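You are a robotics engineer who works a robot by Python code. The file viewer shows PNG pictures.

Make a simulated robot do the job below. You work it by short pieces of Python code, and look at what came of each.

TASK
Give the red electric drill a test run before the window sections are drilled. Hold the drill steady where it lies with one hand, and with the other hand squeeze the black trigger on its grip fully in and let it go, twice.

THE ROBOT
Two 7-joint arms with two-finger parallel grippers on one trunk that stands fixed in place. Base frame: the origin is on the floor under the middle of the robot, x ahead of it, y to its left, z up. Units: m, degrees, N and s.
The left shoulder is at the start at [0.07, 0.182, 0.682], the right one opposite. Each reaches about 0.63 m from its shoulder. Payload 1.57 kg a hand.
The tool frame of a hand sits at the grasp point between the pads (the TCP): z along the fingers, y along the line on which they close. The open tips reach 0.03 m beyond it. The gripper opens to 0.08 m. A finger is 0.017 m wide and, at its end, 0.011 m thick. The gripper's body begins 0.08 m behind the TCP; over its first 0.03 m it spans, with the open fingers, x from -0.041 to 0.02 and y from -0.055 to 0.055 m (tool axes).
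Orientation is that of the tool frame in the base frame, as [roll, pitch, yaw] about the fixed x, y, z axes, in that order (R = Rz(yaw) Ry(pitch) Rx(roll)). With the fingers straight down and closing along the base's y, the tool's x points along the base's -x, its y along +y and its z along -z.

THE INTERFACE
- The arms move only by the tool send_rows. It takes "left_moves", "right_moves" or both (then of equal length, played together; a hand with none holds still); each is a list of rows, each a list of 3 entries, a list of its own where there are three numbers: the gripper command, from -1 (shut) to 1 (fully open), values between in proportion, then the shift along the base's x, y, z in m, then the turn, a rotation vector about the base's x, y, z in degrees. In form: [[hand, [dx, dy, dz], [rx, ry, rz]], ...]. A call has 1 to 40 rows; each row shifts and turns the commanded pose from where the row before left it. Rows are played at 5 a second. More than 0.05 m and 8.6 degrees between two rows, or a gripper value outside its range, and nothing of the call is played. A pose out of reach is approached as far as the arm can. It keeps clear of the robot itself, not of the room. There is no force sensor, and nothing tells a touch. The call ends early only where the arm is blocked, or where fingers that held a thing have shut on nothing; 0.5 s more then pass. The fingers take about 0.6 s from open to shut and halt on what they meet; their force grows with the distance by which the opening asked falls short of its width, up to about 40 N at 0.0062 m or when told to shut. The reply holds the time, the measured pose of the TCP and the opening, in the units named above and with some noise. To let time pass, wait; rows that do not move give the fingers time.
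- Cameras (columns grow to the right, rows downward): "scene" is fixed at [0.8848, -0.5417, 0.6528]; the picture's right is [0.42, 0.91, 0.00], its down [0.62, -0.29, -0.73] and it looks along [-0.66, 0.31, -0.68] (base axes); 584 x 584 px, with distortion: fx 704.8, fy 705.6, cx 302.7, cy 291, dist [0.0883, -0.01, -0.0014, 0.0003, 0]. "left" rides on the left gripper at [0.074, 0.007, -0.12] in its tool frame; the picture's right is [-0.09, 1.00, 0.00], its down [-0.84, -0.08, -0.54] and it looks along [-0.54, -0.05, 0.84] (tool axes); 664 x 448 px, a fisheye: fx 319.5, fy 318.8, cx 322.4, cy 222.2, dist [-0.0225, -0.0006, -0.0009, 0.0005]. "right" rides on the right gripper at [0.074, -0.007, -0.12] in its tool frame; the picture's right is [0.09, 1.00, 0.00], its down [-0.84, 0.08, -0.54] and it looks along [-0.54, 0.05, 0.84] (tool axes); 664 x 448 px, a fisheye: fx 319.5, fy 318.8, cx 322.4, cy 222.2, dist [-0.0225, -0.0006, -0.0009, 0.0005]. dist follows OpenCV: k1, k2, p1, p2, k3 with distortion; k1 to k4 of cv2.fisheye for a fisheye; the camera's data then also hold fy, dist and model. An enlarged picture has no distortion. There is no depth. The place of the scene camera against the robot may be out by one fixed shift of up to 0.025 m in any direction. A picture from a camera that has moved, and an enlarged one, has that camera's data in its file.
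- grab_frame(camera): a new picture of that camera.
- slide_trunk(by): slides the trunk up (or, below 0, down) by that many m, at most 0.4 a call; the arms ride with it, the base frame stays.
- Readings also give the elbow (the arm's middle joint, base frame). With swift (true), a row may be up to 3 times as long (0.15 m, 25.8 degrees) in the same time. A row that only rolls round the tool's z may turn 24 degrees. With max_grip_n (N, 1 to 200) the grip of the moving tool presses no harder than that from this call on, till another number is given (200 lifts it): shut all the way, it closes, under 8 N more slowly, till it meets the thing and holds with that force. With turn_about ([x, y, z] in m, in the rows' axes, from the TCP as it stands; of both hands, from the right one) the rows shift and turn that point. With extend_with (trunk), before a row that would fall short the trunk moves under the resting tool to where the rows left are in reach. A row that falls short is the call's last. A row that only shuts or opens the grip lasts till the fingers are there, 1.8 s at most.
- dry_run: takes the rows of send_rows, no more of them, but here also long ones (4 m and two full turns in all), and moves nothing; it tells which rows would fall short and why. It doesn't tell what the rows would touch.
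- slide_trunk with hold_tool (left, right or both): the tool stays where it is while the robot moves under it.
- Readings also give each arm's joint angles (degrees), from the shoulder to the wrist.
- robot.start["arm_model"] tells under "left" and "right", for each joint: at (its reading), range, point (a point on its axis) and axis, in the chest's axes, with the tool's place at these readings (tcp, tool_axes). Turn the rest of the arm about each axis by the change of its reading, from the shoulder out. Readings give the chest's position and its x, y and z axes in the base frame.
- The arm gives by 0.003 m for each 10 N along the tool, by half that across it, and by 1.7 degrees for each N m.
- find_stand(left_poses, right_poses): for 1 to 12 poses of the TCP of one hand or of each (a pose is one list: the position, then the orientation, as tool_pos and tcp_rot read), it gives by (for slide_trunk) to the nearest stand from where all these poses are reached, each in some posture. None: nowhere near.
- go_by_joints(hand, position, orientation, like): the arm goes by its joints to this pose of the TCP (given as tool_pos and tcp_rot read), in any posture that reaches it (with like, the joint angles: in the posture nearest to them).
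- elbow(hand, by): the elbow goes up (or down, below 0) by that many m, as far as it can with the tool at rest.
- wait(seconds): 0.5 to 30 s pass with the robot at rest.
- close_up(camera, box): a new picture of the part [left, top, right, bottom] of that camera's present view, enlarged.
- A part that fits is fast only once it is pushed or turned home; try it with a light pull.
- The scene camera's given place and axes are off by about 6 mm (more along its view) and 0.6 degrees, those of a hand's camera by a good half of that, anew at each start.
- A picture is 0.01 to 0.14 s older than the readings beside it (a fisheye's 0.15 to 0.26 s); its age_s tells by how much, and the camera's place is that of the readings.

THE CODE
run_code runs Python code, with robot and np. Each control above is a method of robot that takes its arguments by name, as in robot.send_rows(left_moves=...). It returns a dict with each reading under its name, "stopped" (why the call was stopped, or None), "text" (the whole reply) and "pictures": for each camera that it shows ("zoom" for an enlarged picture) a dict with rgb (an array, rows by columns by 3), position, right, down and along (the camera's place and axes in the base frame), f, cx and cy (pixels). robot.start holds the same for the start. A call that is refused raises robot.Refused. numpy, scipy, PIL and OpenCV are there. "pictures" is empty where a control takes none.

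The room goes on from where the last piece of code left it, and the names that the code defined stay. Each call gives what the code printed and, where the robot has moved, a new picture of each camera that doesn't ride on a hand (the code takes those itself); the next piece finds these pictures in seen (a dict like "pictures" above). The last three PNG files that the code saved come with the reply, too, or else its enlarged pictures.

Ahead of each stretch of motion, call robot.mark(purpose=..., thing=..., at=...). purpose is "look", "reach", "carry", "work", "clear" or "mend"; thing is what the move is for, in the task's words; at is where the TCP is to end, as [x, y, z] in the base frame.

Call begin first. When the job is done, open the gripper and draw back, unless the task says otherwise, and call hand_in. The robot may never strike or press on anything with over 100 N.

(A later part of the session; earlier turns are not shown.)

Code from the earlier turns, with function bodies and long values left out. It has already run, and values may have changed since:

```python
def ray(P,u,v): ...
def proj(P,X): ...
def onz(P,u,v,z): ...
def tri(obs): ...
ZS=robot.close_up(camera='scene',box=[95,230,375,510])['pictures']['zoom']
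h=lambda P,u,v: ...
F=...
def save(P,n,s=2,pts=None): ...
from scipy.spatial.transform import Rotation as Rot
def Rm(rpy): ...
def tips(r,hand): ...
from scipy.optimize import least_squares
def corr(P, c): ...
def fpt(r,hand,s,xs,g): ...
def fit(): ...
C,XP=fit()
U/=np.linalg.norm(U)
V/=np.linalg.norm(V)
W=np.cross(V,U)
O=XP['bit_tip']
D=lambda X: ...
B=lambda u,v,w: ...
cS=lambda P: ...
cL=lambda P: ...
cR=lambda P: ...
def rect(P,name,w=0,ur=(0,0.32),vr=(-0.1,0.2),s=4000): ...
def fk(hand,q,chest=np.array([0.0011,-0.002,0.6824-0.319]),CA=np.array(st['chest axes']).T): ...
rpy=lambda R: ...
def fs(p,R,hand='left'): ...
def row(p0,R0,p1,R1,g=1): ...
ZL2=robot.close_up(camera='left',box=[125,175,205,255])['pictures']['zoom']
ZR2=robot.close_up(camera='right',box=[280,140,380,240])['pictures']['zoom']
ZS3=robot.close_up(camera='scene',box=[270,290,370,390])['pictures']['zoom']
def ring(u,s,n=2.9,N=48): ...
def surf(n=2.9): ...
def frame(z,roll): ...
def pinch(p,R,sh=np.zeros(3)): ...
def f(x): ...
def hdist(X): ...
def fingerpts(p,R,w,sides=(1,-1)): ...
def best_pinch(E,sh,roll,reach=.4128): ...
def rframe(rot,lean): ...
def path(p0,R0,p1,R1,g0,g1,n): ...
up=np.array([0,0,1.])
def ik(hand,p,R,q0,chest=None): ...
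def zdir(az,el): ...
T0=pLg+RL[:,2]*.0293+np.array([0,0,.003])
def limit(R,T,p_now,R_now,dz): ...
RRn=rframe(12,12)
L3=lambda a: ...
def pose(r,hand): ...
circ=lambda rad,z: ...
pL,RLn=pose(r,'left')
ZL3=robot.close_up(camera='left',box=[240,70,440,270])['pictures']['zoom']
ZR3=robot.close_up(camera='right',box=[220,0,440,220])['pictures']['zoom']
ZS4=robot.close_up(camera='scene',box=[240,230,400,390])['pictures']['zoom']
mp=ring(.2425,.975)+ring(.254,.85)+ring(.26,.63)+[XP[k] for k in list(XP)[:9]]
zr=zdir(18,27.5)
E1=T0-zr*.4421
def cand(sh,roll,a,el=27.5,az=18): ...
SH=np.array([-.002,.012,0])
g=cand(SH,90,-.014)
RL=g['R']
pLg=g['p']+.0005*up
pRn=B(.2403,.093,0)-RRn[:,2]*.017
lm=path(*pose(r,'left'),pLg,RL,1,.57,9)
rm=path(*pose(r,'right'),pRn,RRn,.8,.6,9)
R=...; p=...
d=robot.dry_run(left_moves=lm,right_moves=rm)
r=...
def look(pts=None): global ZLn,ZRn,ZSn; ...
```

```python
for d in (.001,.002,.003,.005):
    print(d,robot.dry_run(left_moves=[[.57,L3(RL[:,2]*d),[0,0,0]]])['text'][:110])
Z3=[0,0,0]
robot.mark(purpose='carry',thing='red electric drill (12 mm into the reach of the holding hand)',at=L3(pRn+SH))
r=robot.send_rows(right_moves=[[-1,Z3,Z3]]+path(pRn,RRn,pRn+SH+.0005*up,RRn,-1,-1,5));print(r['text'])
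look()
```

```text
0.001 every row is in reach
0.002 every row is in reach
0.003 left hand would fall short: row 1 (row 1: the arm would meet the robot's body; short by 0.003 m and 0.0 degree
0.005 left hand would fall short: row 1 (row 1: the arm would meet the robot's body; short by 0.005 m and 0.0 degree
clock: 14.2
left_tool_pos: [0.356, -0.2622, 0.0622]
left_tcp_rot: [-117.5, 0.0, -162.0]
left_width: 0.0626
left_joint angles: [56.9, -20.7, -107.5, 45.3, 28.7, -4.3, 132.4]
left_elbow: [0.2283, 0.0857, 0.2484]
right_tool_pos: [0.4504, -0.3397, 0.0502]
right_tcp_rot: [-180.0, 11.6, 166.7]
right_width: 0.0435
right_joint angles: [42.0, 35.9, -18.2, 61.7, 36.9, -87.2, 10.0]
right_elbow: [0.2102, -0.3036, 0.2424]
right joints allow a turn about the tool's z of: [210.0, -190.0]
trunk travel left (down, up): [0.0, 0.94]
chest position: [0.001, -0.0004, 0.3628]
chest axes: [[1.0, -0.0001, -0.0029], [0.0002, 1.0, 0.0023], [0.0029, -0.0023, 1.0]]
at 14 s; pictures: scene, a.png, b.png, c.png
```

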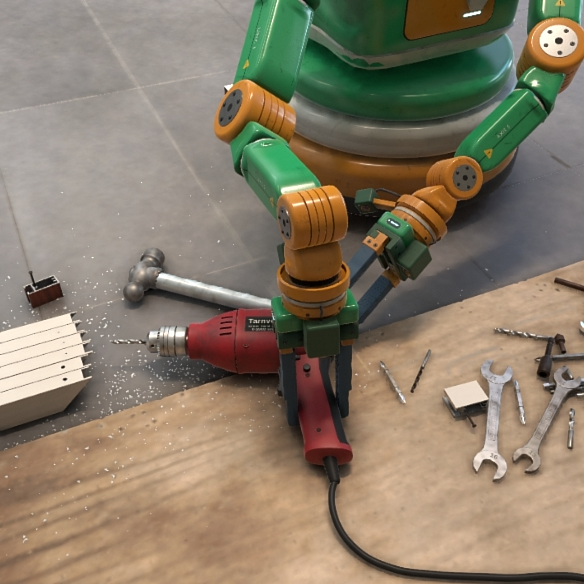

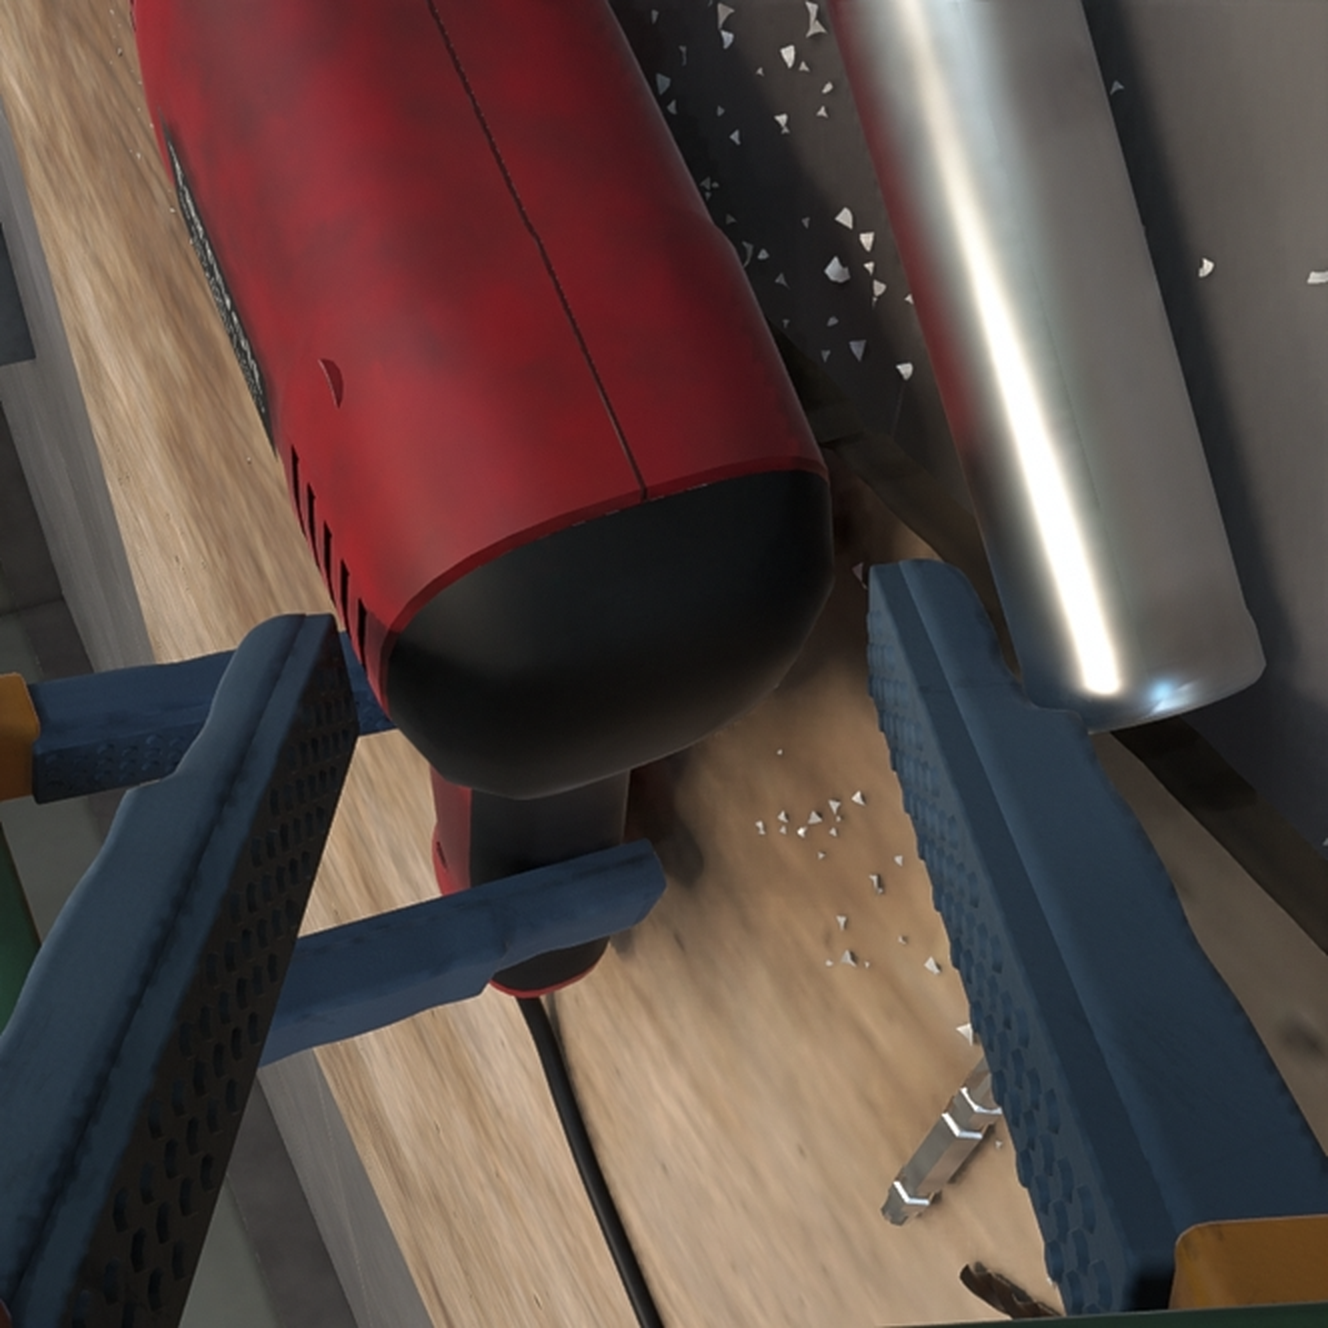

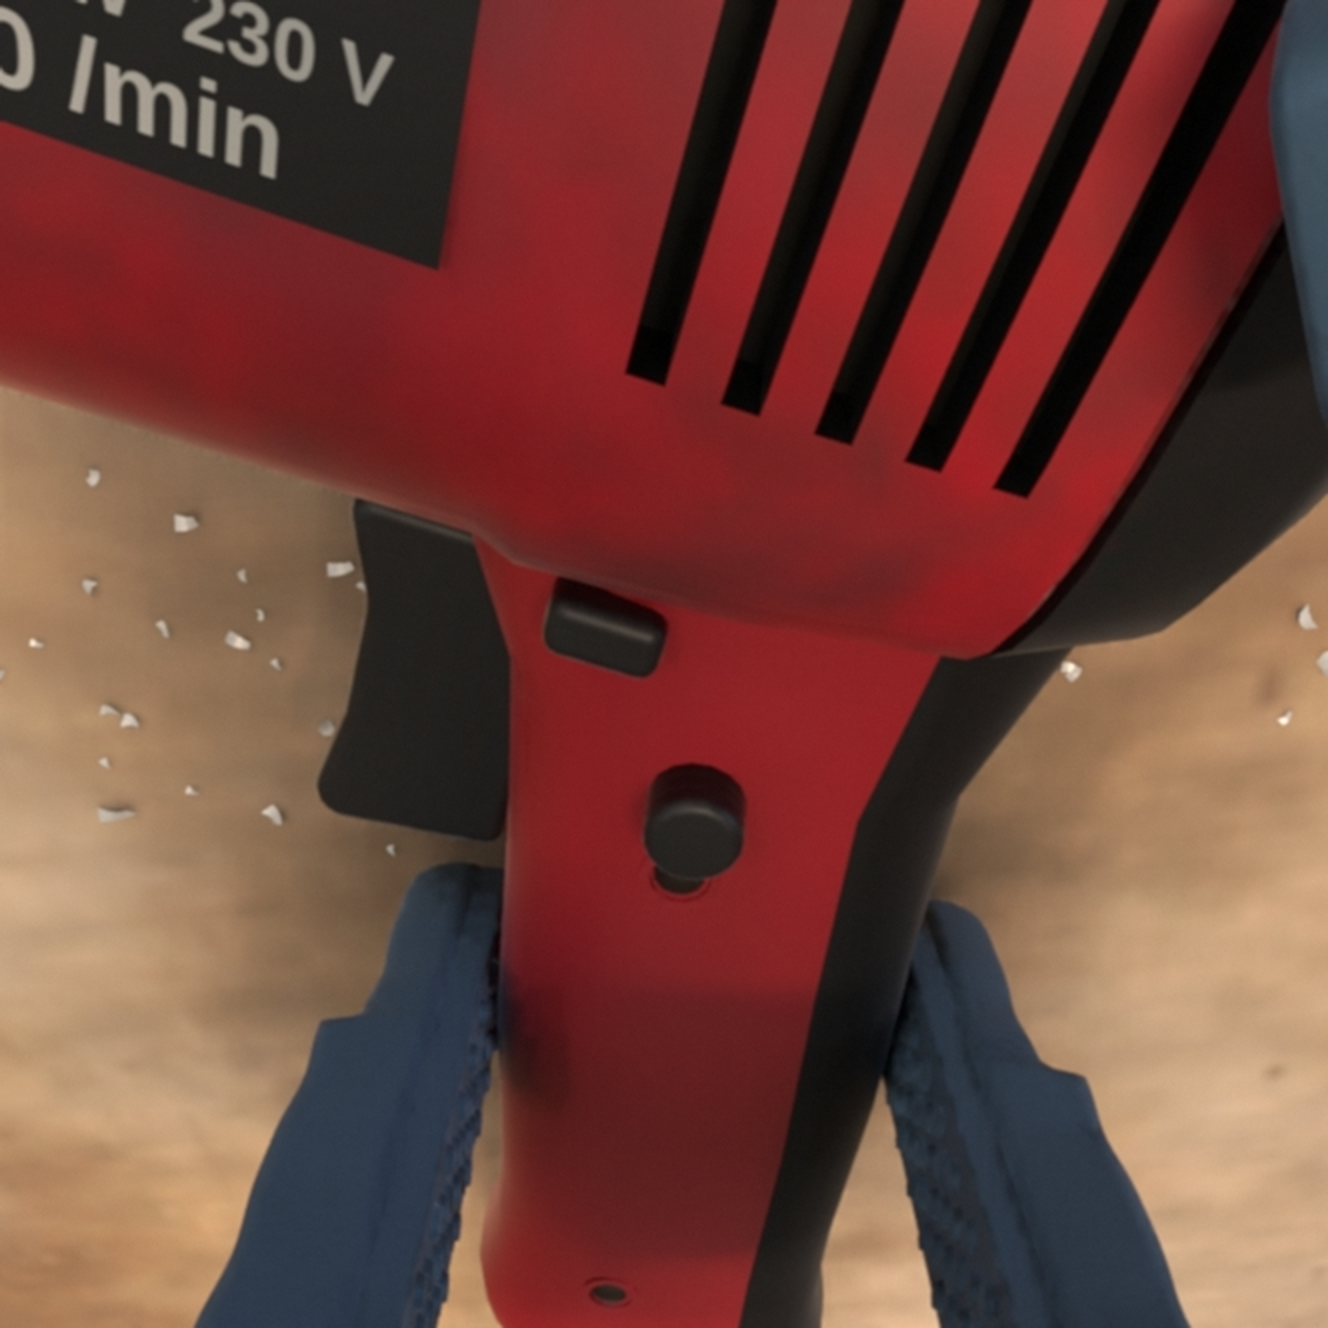

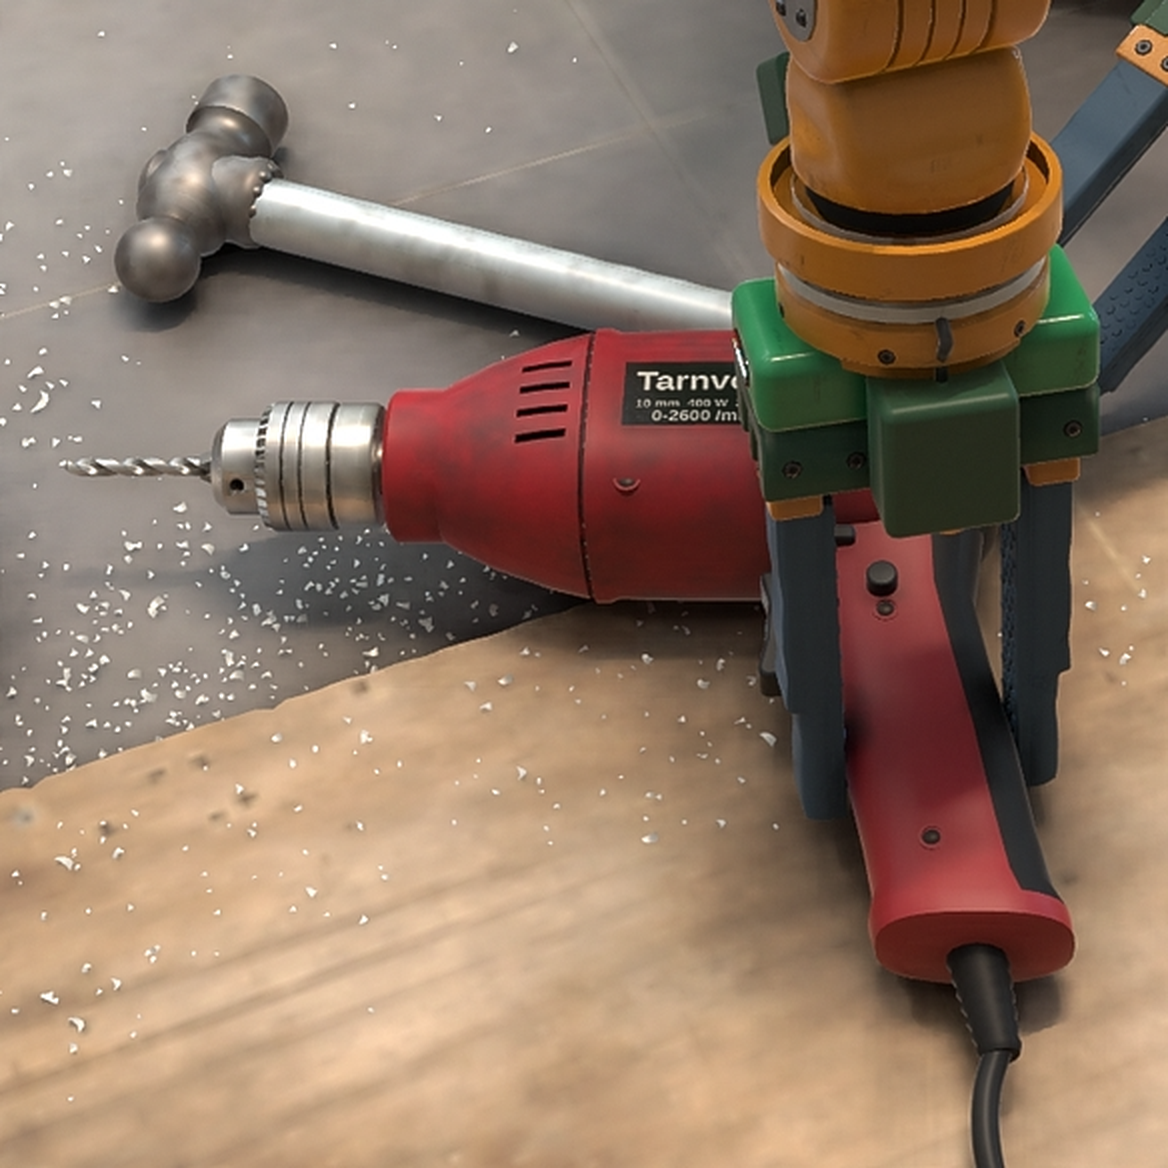

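```python
def planar(obs):
    def T(x,X): 
        c=B(.22,.03,0);return (X-c)@Rot.from_euler('z',x[2]).as_matrix().T+c+[x[0],x[1],0]
    def f(x): return np.concatenate([proj(cS(ZS),T(x,XP[k]))[0]-proj(cS(ZS),XP[k])[0]-(np.array(uv)-F[k][0])/2 for k,uv in obs.items()])
    s=least_squares(f,[0,0,0]);print('shift',s.x[:2],'deg',np.degrees(s.x[2]),s.fun.round(1));return lambda X:T(s.x,X)
TT=planar({'bit_tip':(62,466),'label_TL':(627,362),'label_BL':(622,425),'screw_low':(931,836)})
sh=TT(B(.25,-.02,0))-B(.25,-.02,0);print(sh)
p,R=pose(r,'left')
for d in (0,.0015):print(pinch(p+d*R[:,2],R,sh))
save(cL(ZLn),'a',pts=TT(np.array(mp)))
```

```text
shift [-0.0031  0.0103] deg 0.7301632143207234 [ 1.6  0.4 -1.  -0.2 -0.7 -0.   0.2  0.1]
[-0.0037  0.0098  0.    ]
{'w': np.float64(0.05377368078529441), 'off': np.float64(-0.0018837568802048017), 'ang': array([47.8766, 38.9195]), 'a': array([ 0.2549, -0.0245, -0.0188]), 'b': array([ 0.2425, -0.0073,  0.0311]), 'na': array([-0.0856,  0.9481, -0.3063]), 'nb': array([0.1852, 0.2577, 0.9483]), 'depth': np.float64(0.015283724128545775)}
{'w': np.float64(0.055749399462116024), 'off': np.float64(-0.0016460646241880476), 'ang': array([43.3456, 24.508 ]), 'a': array([ 0.2549, -0.0228, -0.0206]), 'b': array([ 0.2401, -0.0073,  0.0311]), 'na': array([-0.041 ,  0.9249, -0.3779]), 'nb': array([ 0.0434, -0.044 ,  0.9981]), 'depth': np.float64(0.016783724128545778)}
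at 14 s; pictures: a.png
```

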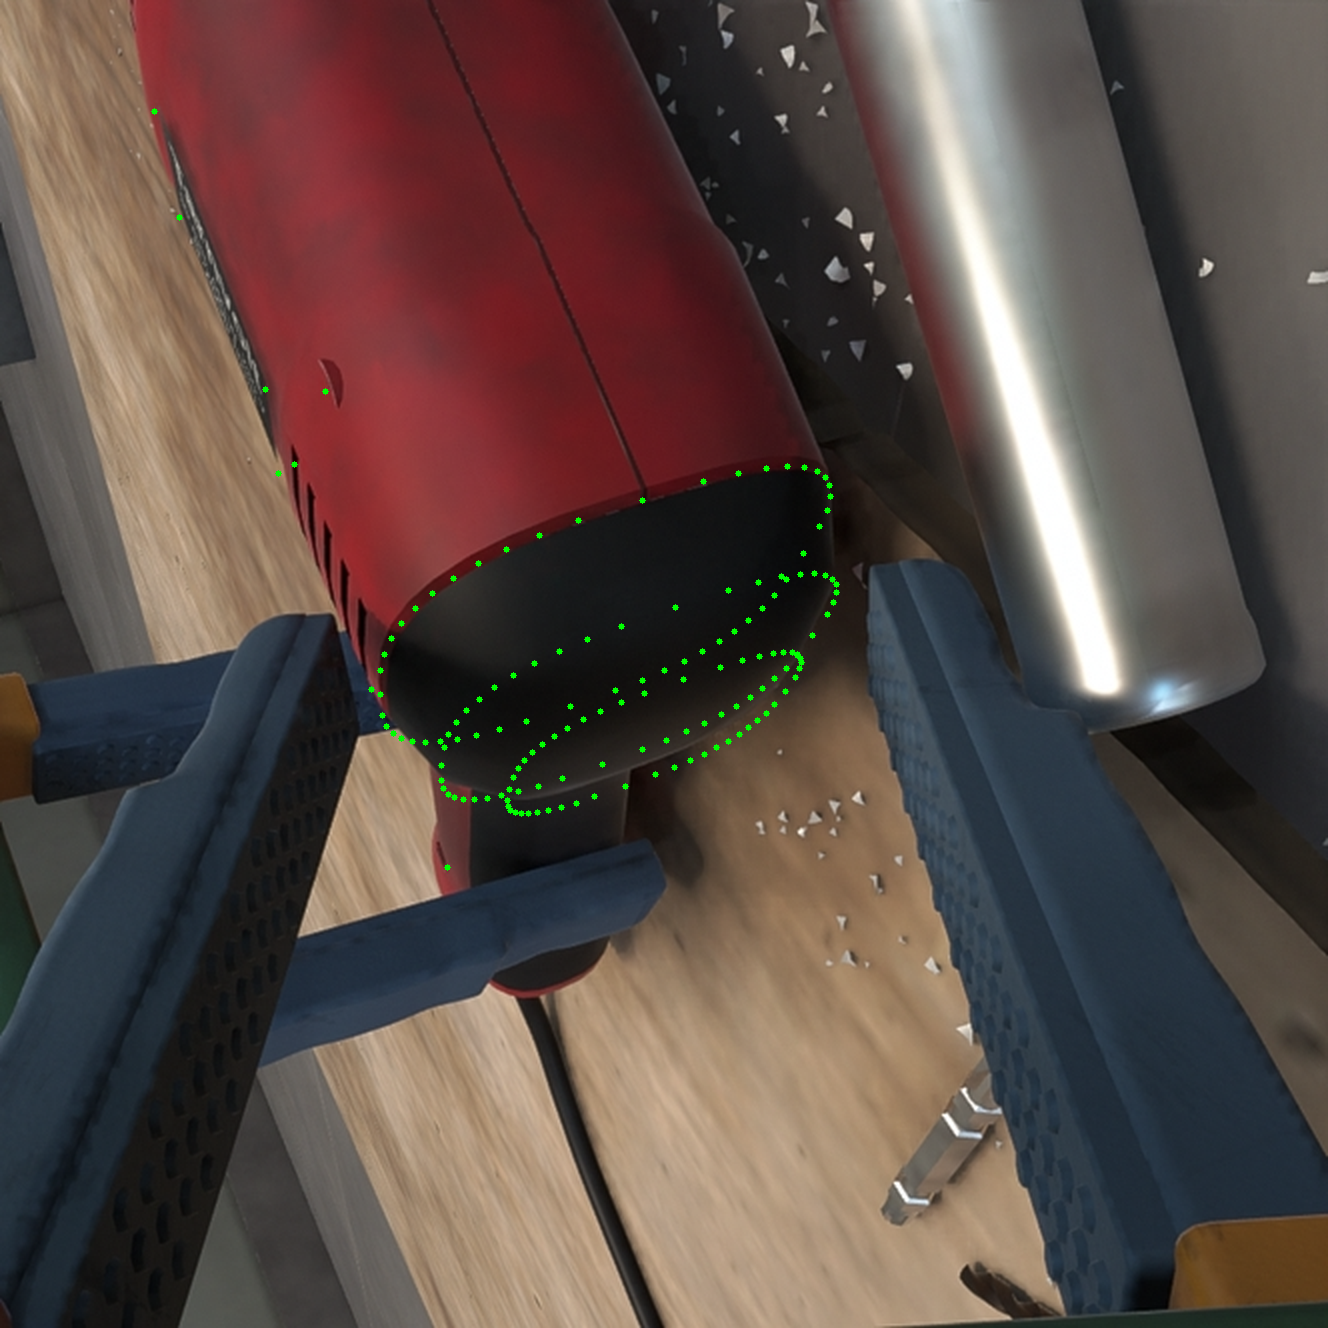

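```python
dl=RL[:,2]*.0018-RL[:,1]*.001
lm=[[.57,L3(dl),Z3],[.57,Z3,Z3],[-1,Z3,Z3]]
print(robot.dry_run(left_moves=lm)['text'])
robot.mark(purpose='reach',thing='red electric drill (hold it steady)',at=L3(pLg+dl))
r=robot.send_rows(left_moves=lm,max_grip_n=16);print(r['text'])
look()
```

```text
every row is in reach
clock: 16.6
left_tool_pos: [0.3572, -0.2602, 0.0649]
left_tcp_rot: [-116.9, -0.3, -161.9]
left_width: 0.045
left_joint angles: [56.7, -19.3, -106.1, 47.0, 28.1, -4.7, 131.9]
left_elbow: [0.2342, 0.0914, 0.2494]
right_tool_pos: [0.4511, -0.3393, 0.0485]
right_tcp_rot: [-179.9, 11.6, 166.7]
right_width: 0.0435
right_joint angles: [42.2, 35.8, -18.2, 61.0, 36.8, -86.9, 9.7]
right_elbow: [0.2077, -0.3068, 0.2425]
left joints allow a turn about the tool's z of: [0.0, -10.0]
trunk travel left (down, up): [0.0, 0.94]
chest position: [0.0006, -0.0, 0.3628]
chest axes: [[1.0, 0.0001, -0.0017], [-0.0001, 1.0, 0.0013], [0.0017, -0.0013, 1.0]]
at 17 s; pictures: scene, a.png, b.png, c.png
```

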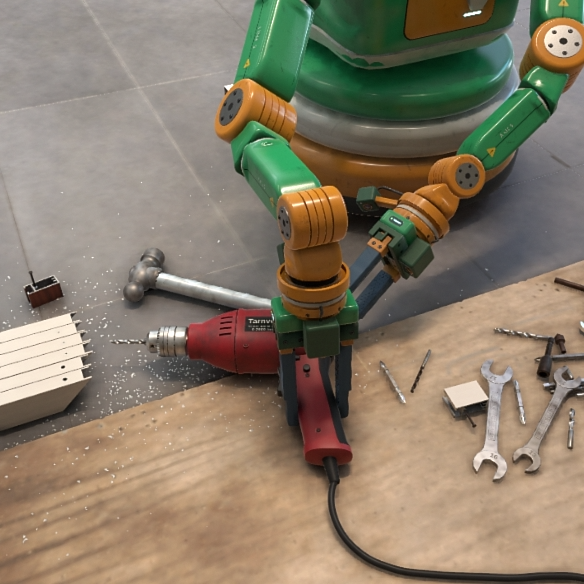

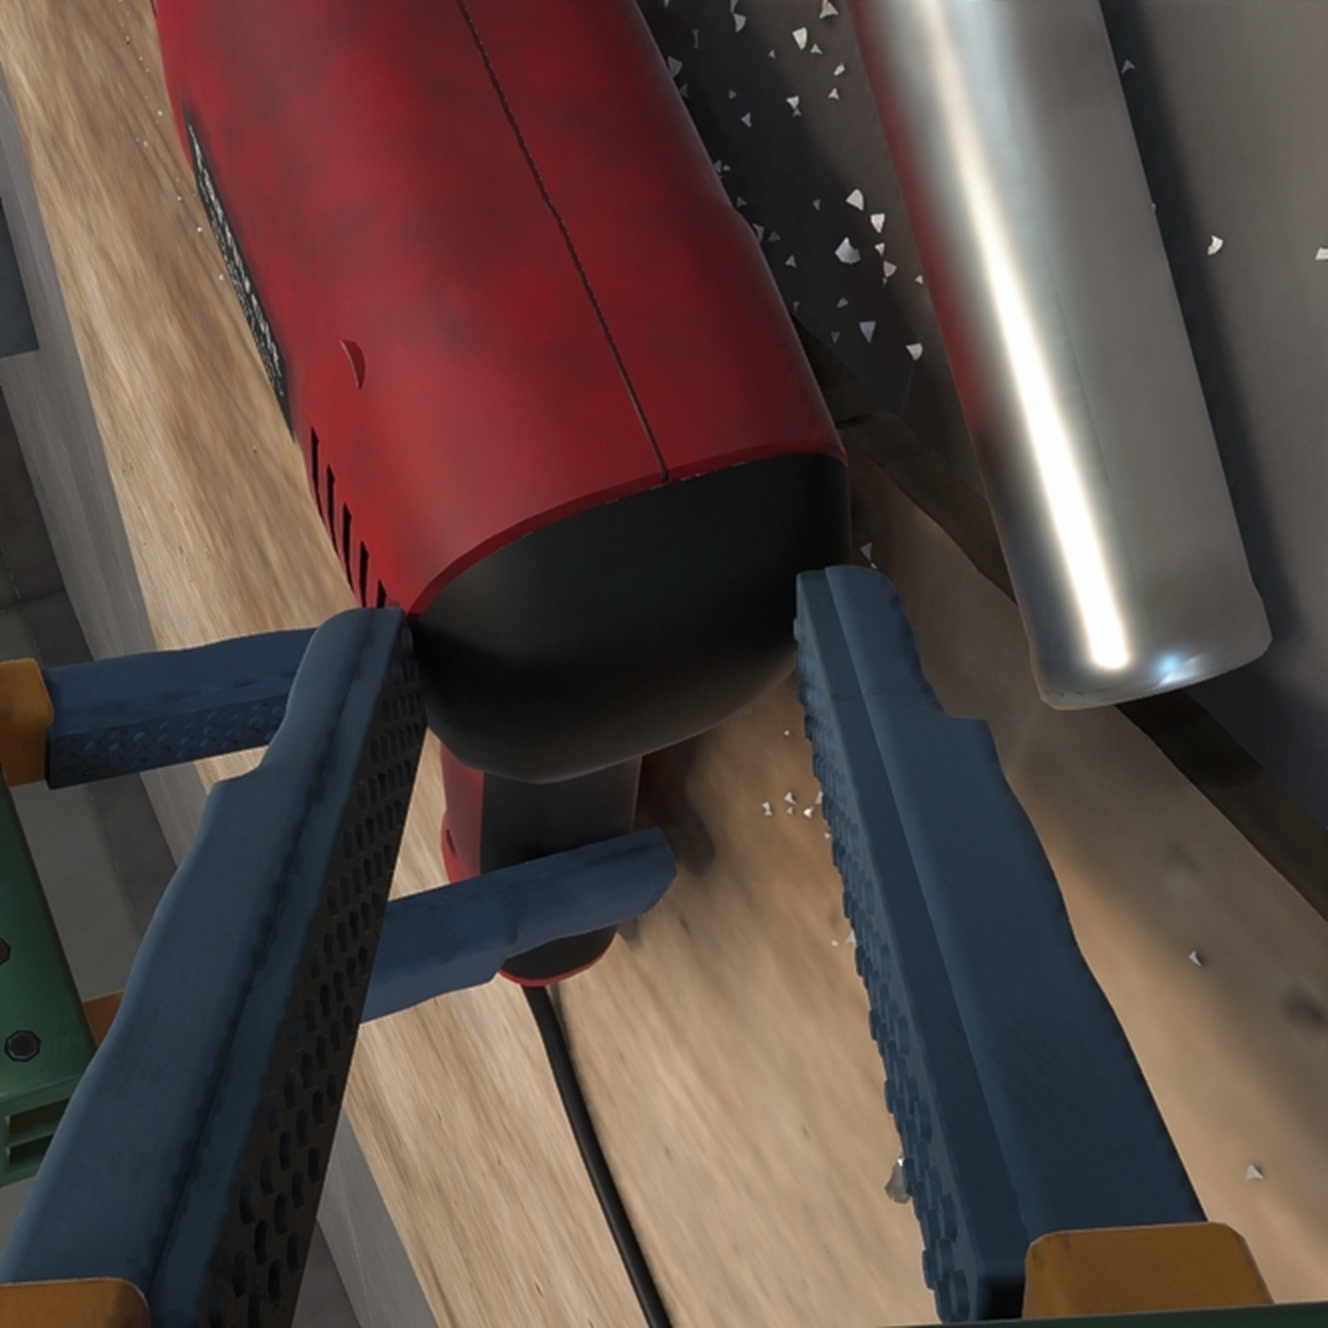

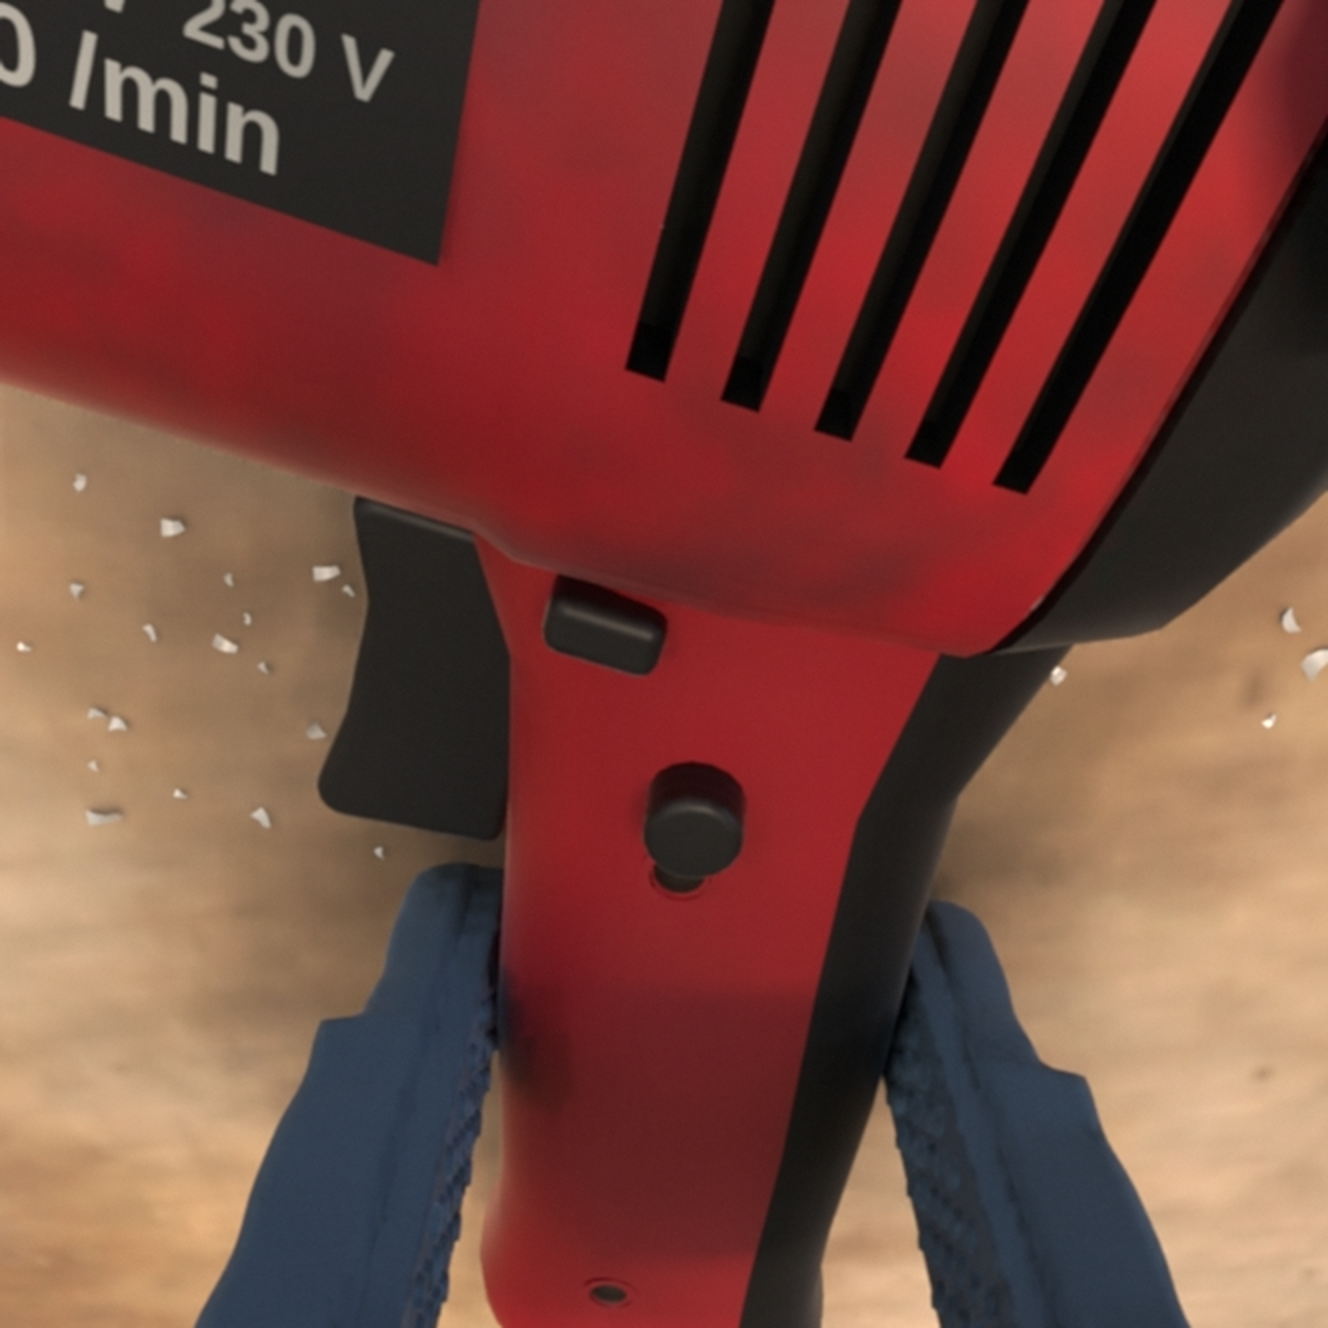

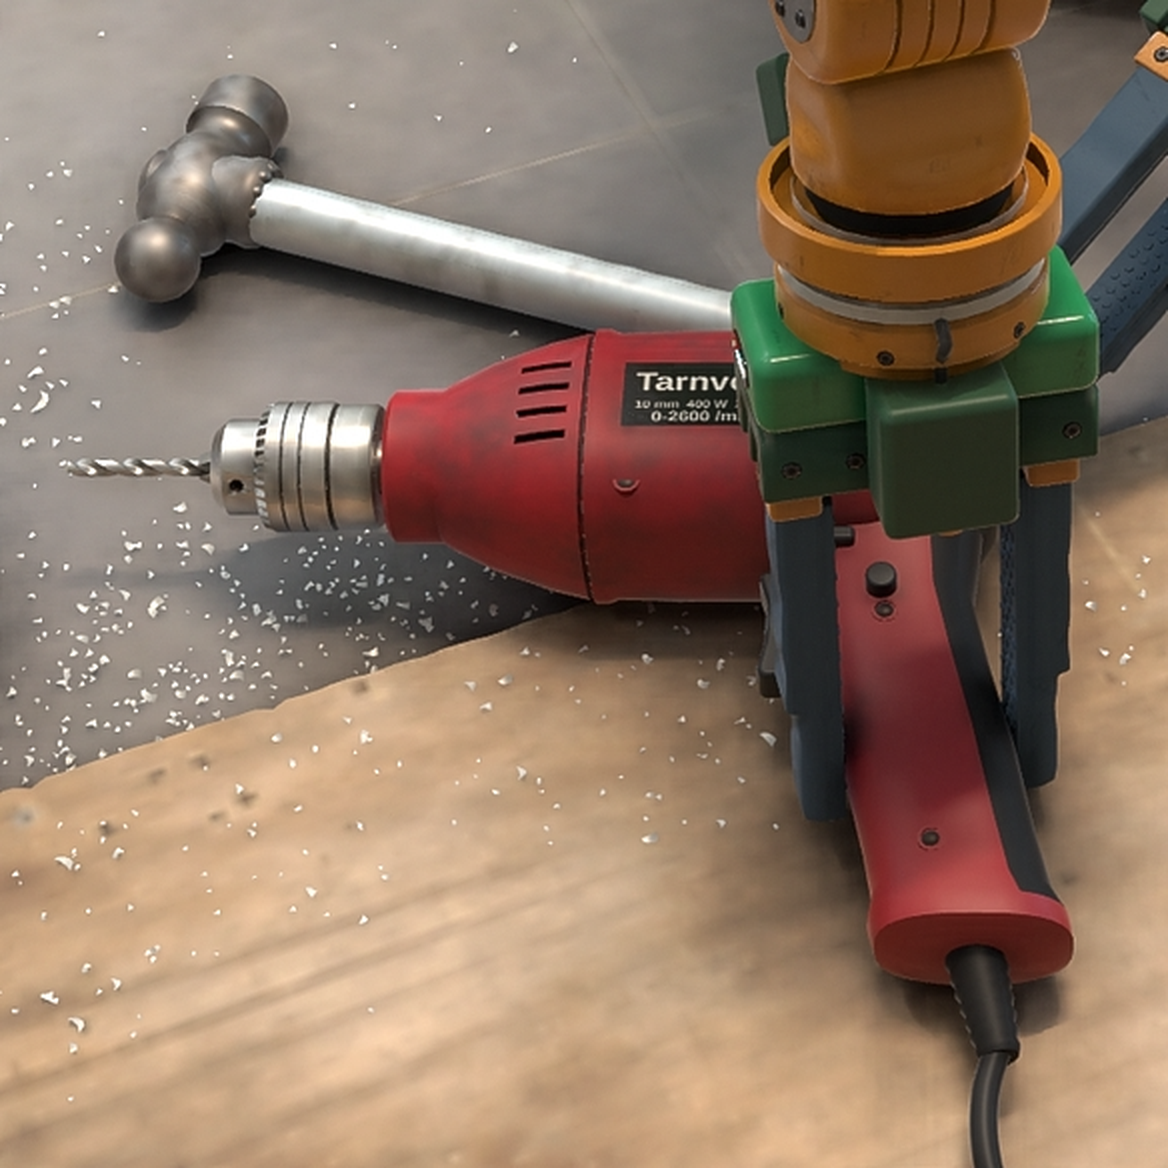

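```python
from scipy.spatial import ConvexHull
SIL=[(cL(ZL2),[(572,587),(665,665),(702,775),(703,870),(690,950),(660,1010),(600,1092),(540,1140),(470,1183),(365,1191),(400,522),(200,1160)]),
(cR(ZR2),[(610,487),(678,575),(686,690),(672,790),(640,875),(560,990),(495,1058),(388,1117),(300,1108),(500,412)]),
(cS(ZS3),[(510,273),(607,316),(665,395),(688,530),(688,730),(666,872),(450,265)]),
(cL(ZL3),[(912,470),(936,585),(905,690),(860,760),(770,822),(680,866),(620,880),(570,876),(500,828),(860,385),(430,722)])]
def ringp(u,a,b,n,N=120):
    th=np.linspace(0,2*np.pi,N,endpoint=False);rr=(abs(np.cos(th))**n+abs(np.sin(th))**n)**(-1/n)
    return np.stack([u+0*th,a*rr*np.cos(th),b*rr*np.sin(th)],1)
M=np.stack([U,V,W])
def rings(x,N=120):
    a,b,n,s1,s2,s3,n2,du,dv,dw=x
    return [O+(ringp(u,a*s,b*s,nn,N)+[du,dv,dw])@M for u,s,nn in [(.21,1.03,n),(.2425,1,n),(.254,s1,n2),(.260,s2,n2),(.2622,s3,n2),(.2624,.01,n2)]]
def f(x):
    X=np.concatenate(rings(x));out=[]
    for P,ps in SIL:
        eq=ConvexHull(proj(P,X)).equations;sc=np.dot(X.mean(0)-P['position'],P['along'])/P['f']
        out+=[(eq[:,:2]@np.array(h(P,*p)[1:])+eq[:,2]).max()*sc*1000 for p in ps]
    return np.array(out)
s=least_squares(f,[.0346,.0312,2.9,.87,.64,.3,2.7,0,0,0],x_scale=[.001,.001,.1,.02,.02,.02,.1,.001,.001,.001]);print(s.x,s.fun.round(1))
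RG=rings(s.x,240);P_=[];N_=[]
for A_,B_ in zip(RG,RG[1:]):
    k=int(np.linalg.norm(A_-B_,axis=1).max()/.0006)+1
    for a in np.arange(k)/k:
        X=A_+a*(B_-A_);nn=np.cross(np.roll(X,-1,0)-np.roll(X,1,0),B_-A_);P_.append(X);N_.append(nn/np.linalg.norm(nn,axis=1)[:,None])
SP,SN=np.concatenate(P_),np.concatenate(N_)
print('now',pinch(*pose(r,'left'),sh))
for ex in (.005,.007,.009,.012):
  s2=sh+np.array([-.15*ex,ex,0]);print(ex,s2,np.linalg.norm(s2))
  for roll in (90,98):
    for a in (-.012,-.006):
        g=cand(s2,roll,a)
        print('  ',roll,round(a,3),'w %.3f depth %.4f hammer %.4f zmin %.4f'%(g['w'],g['depth'],g['h'],g['z']),g['ang'].round(0),g['a'],g['b'],g['p'])
```

```text
[ 0.0343  0.0306  3.0285  0.8646  0.6408  0.2802  2.9909  0.0002 -0.0003
 -0.0005] [-0.7 -0.6 -0.2  0.2  0.7  0.6  0.4  0.1  0.4 -0.1 -0.   0.3 -0.   0.3
 -0.1  0.1  0.8  0.7  0.1  0.2 -0.4 -0.1  0.   0.1  0.1  0.  -0.1  0.1
 -0.1  0.2  0.1 -0.2 -0.6 -0.9 -1.3 -0.5 -0.3 -0.   0.7 -0.2]
now {'w': np.float64(0.04891394920535863), 'off': np.float64(0.0001387209500939724), 'ang': array([129.3352, 137.6539]), 'a': array([ 0.257 , -0.0237, -0.0157]), 'b': array([ 0.2427, -0.0123,  0.0297]), 'na': array([ 0.1314, -0.9641,  0.2305]), 'nb': array([-0.1409, -0.2982, -0.9441]), 'depth': np.float64(0.012090953412074036)}
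0.005 [-0.0045  0.0148  0.    ] 0.015505414756969158
   90 -0.012 w 0.059 depth 0.0195 hammer -0.0006 zmin 0.0092 [163. 154.] [ 0.2536 -0.0213 -0.0237] [ 0.2338 -0.0095  0.0302] [ 0.3539 -0.2623  0.061 ]
   90 -0.006 w 0.059 depth 0.0196 hammer -0.0022 zmin 0.0091 [161. 151.] [ 0.2536 -0.0213 -0.0237] [ 0.2308 -0.0124  0.03  ] [ 0.3483 -0.2642  0.061 ]
   98 -0.012 w 0.059 depth 0.0195 hammer 0.0013 zmin 0.0094 [147. 150.] [ 0.2542 -0.0211 -0.0235] [ 0.2297 -0.0144  0.0298] [ 0.3542 -0.2627  0.0619]
   98 -0.006 w 0.060 depth 0.0196 hammer -0.0011 zmin 0.0086 [149. 145.] [ 0.2542 -0.0211 -0.0235] [ 0.2255 -0.0183  0.0291] [ 0.3485 -0.2644  0.0614]
0.007 [-0.0048  0.0168  0.    ] 0.01750913136485852
   90 -0.012 w 0.060 depth 0.0213 hammer -0.0020 zmin 0.0079 [148. 153.] [ 0.2542 -0.0188 -0.0246] [ 0.232  -0.0086  0.0303] [ 0.3538 -0.2619  0.0603]
   90 -0.006 w 0.060 depth 0.0214 hammer -0.0036 zmin 0.0079 [150. 151.] [ 0.2542 -0.0188 -0.0246] [ 0.2291 -0.0115  0.0302] [ 0.3482 -0.2639  0.0603]
   98 -0.012 w 0.061 depth 0.0213 hammer -0.0003 zmin 0.0079 [150. 151.] [ 0.2542 -0.0188 -0.0246] [ 0.2285 -0.0124  0.0301] [ 0.3542 -0.2623  0.0612]
   98 -0.006 w 0.062 depth 0.0214 hammer -0.0027 zmin 0.0071 [152. 147.] [ 0.2542 -0.0188 -0.0246] [ 0.2243 -0.0164  0.0296] [ 0.3485 -0.264   0.0607]
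0.009 [-0.0051  0.0188  0.    ] 0.019516697351706514
   90 -0.012 w 0.061 depth 0.0231 hammer -0.0031 zmin 0.0069 [151. 153.] [ 0.2542 -0.0164 -0.0255] [ 0.2302 -0.0077  0.0304] [ 0.3537 -0.2616  0.0598]
   90 -0.006 w 0.061 depth 0.0232 hammer -0.0047 zmin 0.0068 [154. 150.] [ 0.2542 -0.0164 -0.0255] [ 0.2255 -0.0125  0.0302] [ 0.3481 -0.2637  0.0598]
   98 -0.012 w 0.062 depth 0.0231 hammer -0.0016 zmin 0.0066 [154. 150.] [ 0.2542 -0.0164 -0.0255] [ 0.2267 -0.0115  0.0302] [ 0.3542 -0.2619  0.0606]
   98 -0.006 w 0.063 depth 0.0232 hammer -0.0040 zmin 0.0058 [156. 147.] [ 0.2542 -0.0164 -0.0255] [ 0.2226 -0.0154  0.0299] [ 0.3485 -0.2637  0.0601]
0.012 [-0.0055  0.0218  0.    ] 0.02253301282712681
   90 -0.012 w 0.063 depth 0.0257 hammer -0.0046 zmin 0.0055 [175. 154.] [ 0.2503 -0.0173 -0.0268] [ 0.2279 -0.0058  0.0305] [ 0.3536 -0.2613  0.059 ]
   90 -0.006 w 0.063 depth 0.0258 hammer -0.0063 zmin 0.0054 [169. 151.] [ 0.2498 -0.0174 -0.027 ] [ 0.222  -0.0115  0.0304] [ 0.348  -0.2633  0.0592]
   98 -0.012 w 0.064 depth 0.0257 hammer -0.0032 zmin 0.0051 [157. 150.] [ 0.2542 -0.0131 -0.0263] [ 0.2243 -0.0096  0.0305] [ 0.3542 -0.2615  0.0598]
   98 -0.006 w 0.065 depth 0.0258 hammer -0.0056 zmin 0.0043 [160. 146.] [ 0.2542 -0.0131 -0.0263] [ 0.2196 -0.0145  0.0301] [ 0.3485 -0.2633  0.0594]
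at 17 s; pictures: none, as the robot has not moved
```

```python
SN=-SN
pLg=pLg+dl;pRc=pRn+SH+.0005*up
ex=np.array([-.0012,.007,0])
robot.mark(purpose='mend',thing='red electric drill (seat it deeper in the holding hand)',at=L3(pRc+ex))
r=robot.send_rows(left_moves=[[.56,Z3,Z3]]*5,right_moves=[[-1,Z3,Z3]]+path(pRc,RRn,pRc+ex,RRn,-1,-1,4));print(r['text']);pRc=pRc+ex
print(pinch(*pose(r,'left'),sh+ex))
look()
```

```text
clock: 18.1
left_tool_pos: [0.355, -0.2622, 0.0636]
left_tcp_rot: [-117.6, 0.0, -161.8]
left_width: 0.0625
left_joint angles: [56.7, -20.7, -107.2, 45.2, 28.7, -4.4, 132.1]
left_elbow: [0.2293, 0.0853, 0.2494]
right_tool_pos: [0.4498, -0.332, 0.0495]
right_tcp_rot: [180.0, 11.8, 166.8]
right_width: 0.0435
right_joint angles: [41.0, 35.5, -18.3, 64.3, 36.6, -88.2, 11.7]
right_elbow: [0.2052, -0.3026, 0.2395]
left joints allow a turn about the tool's z of: [50.0, -20.0]
right joints allow a turn about the tool's z of: [210.0, -190.0]
trunk travel left (down, up): [0.0, 0.94]
chest position: [0.001, -0.0003, 0.3627]
chest axes: [[1.0, 0.0, -0.0027], [0.0, 1.0, 0.0023], [0.0027, -0.0023, 1.0]]
{'w': np.float64(0.05915686986859257), 'off': np.float64(0.0032602469903352423), 'ang': array([15.2761, 26.7943]), 'a': array([ 0.2536, -0.0205, -0.0241]), 'b': array([ 0.2326, -0.0095,  0.0302]), 'na': array([-0.2902,  0.583 , -0.7589]), 'nb': array([ 0.0439, -0.0104,  0.999 ]), 'depth': np.float64(0.020394814351717964)}
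at 18 s; pictures: scene, a.png, b.png, c.png
```

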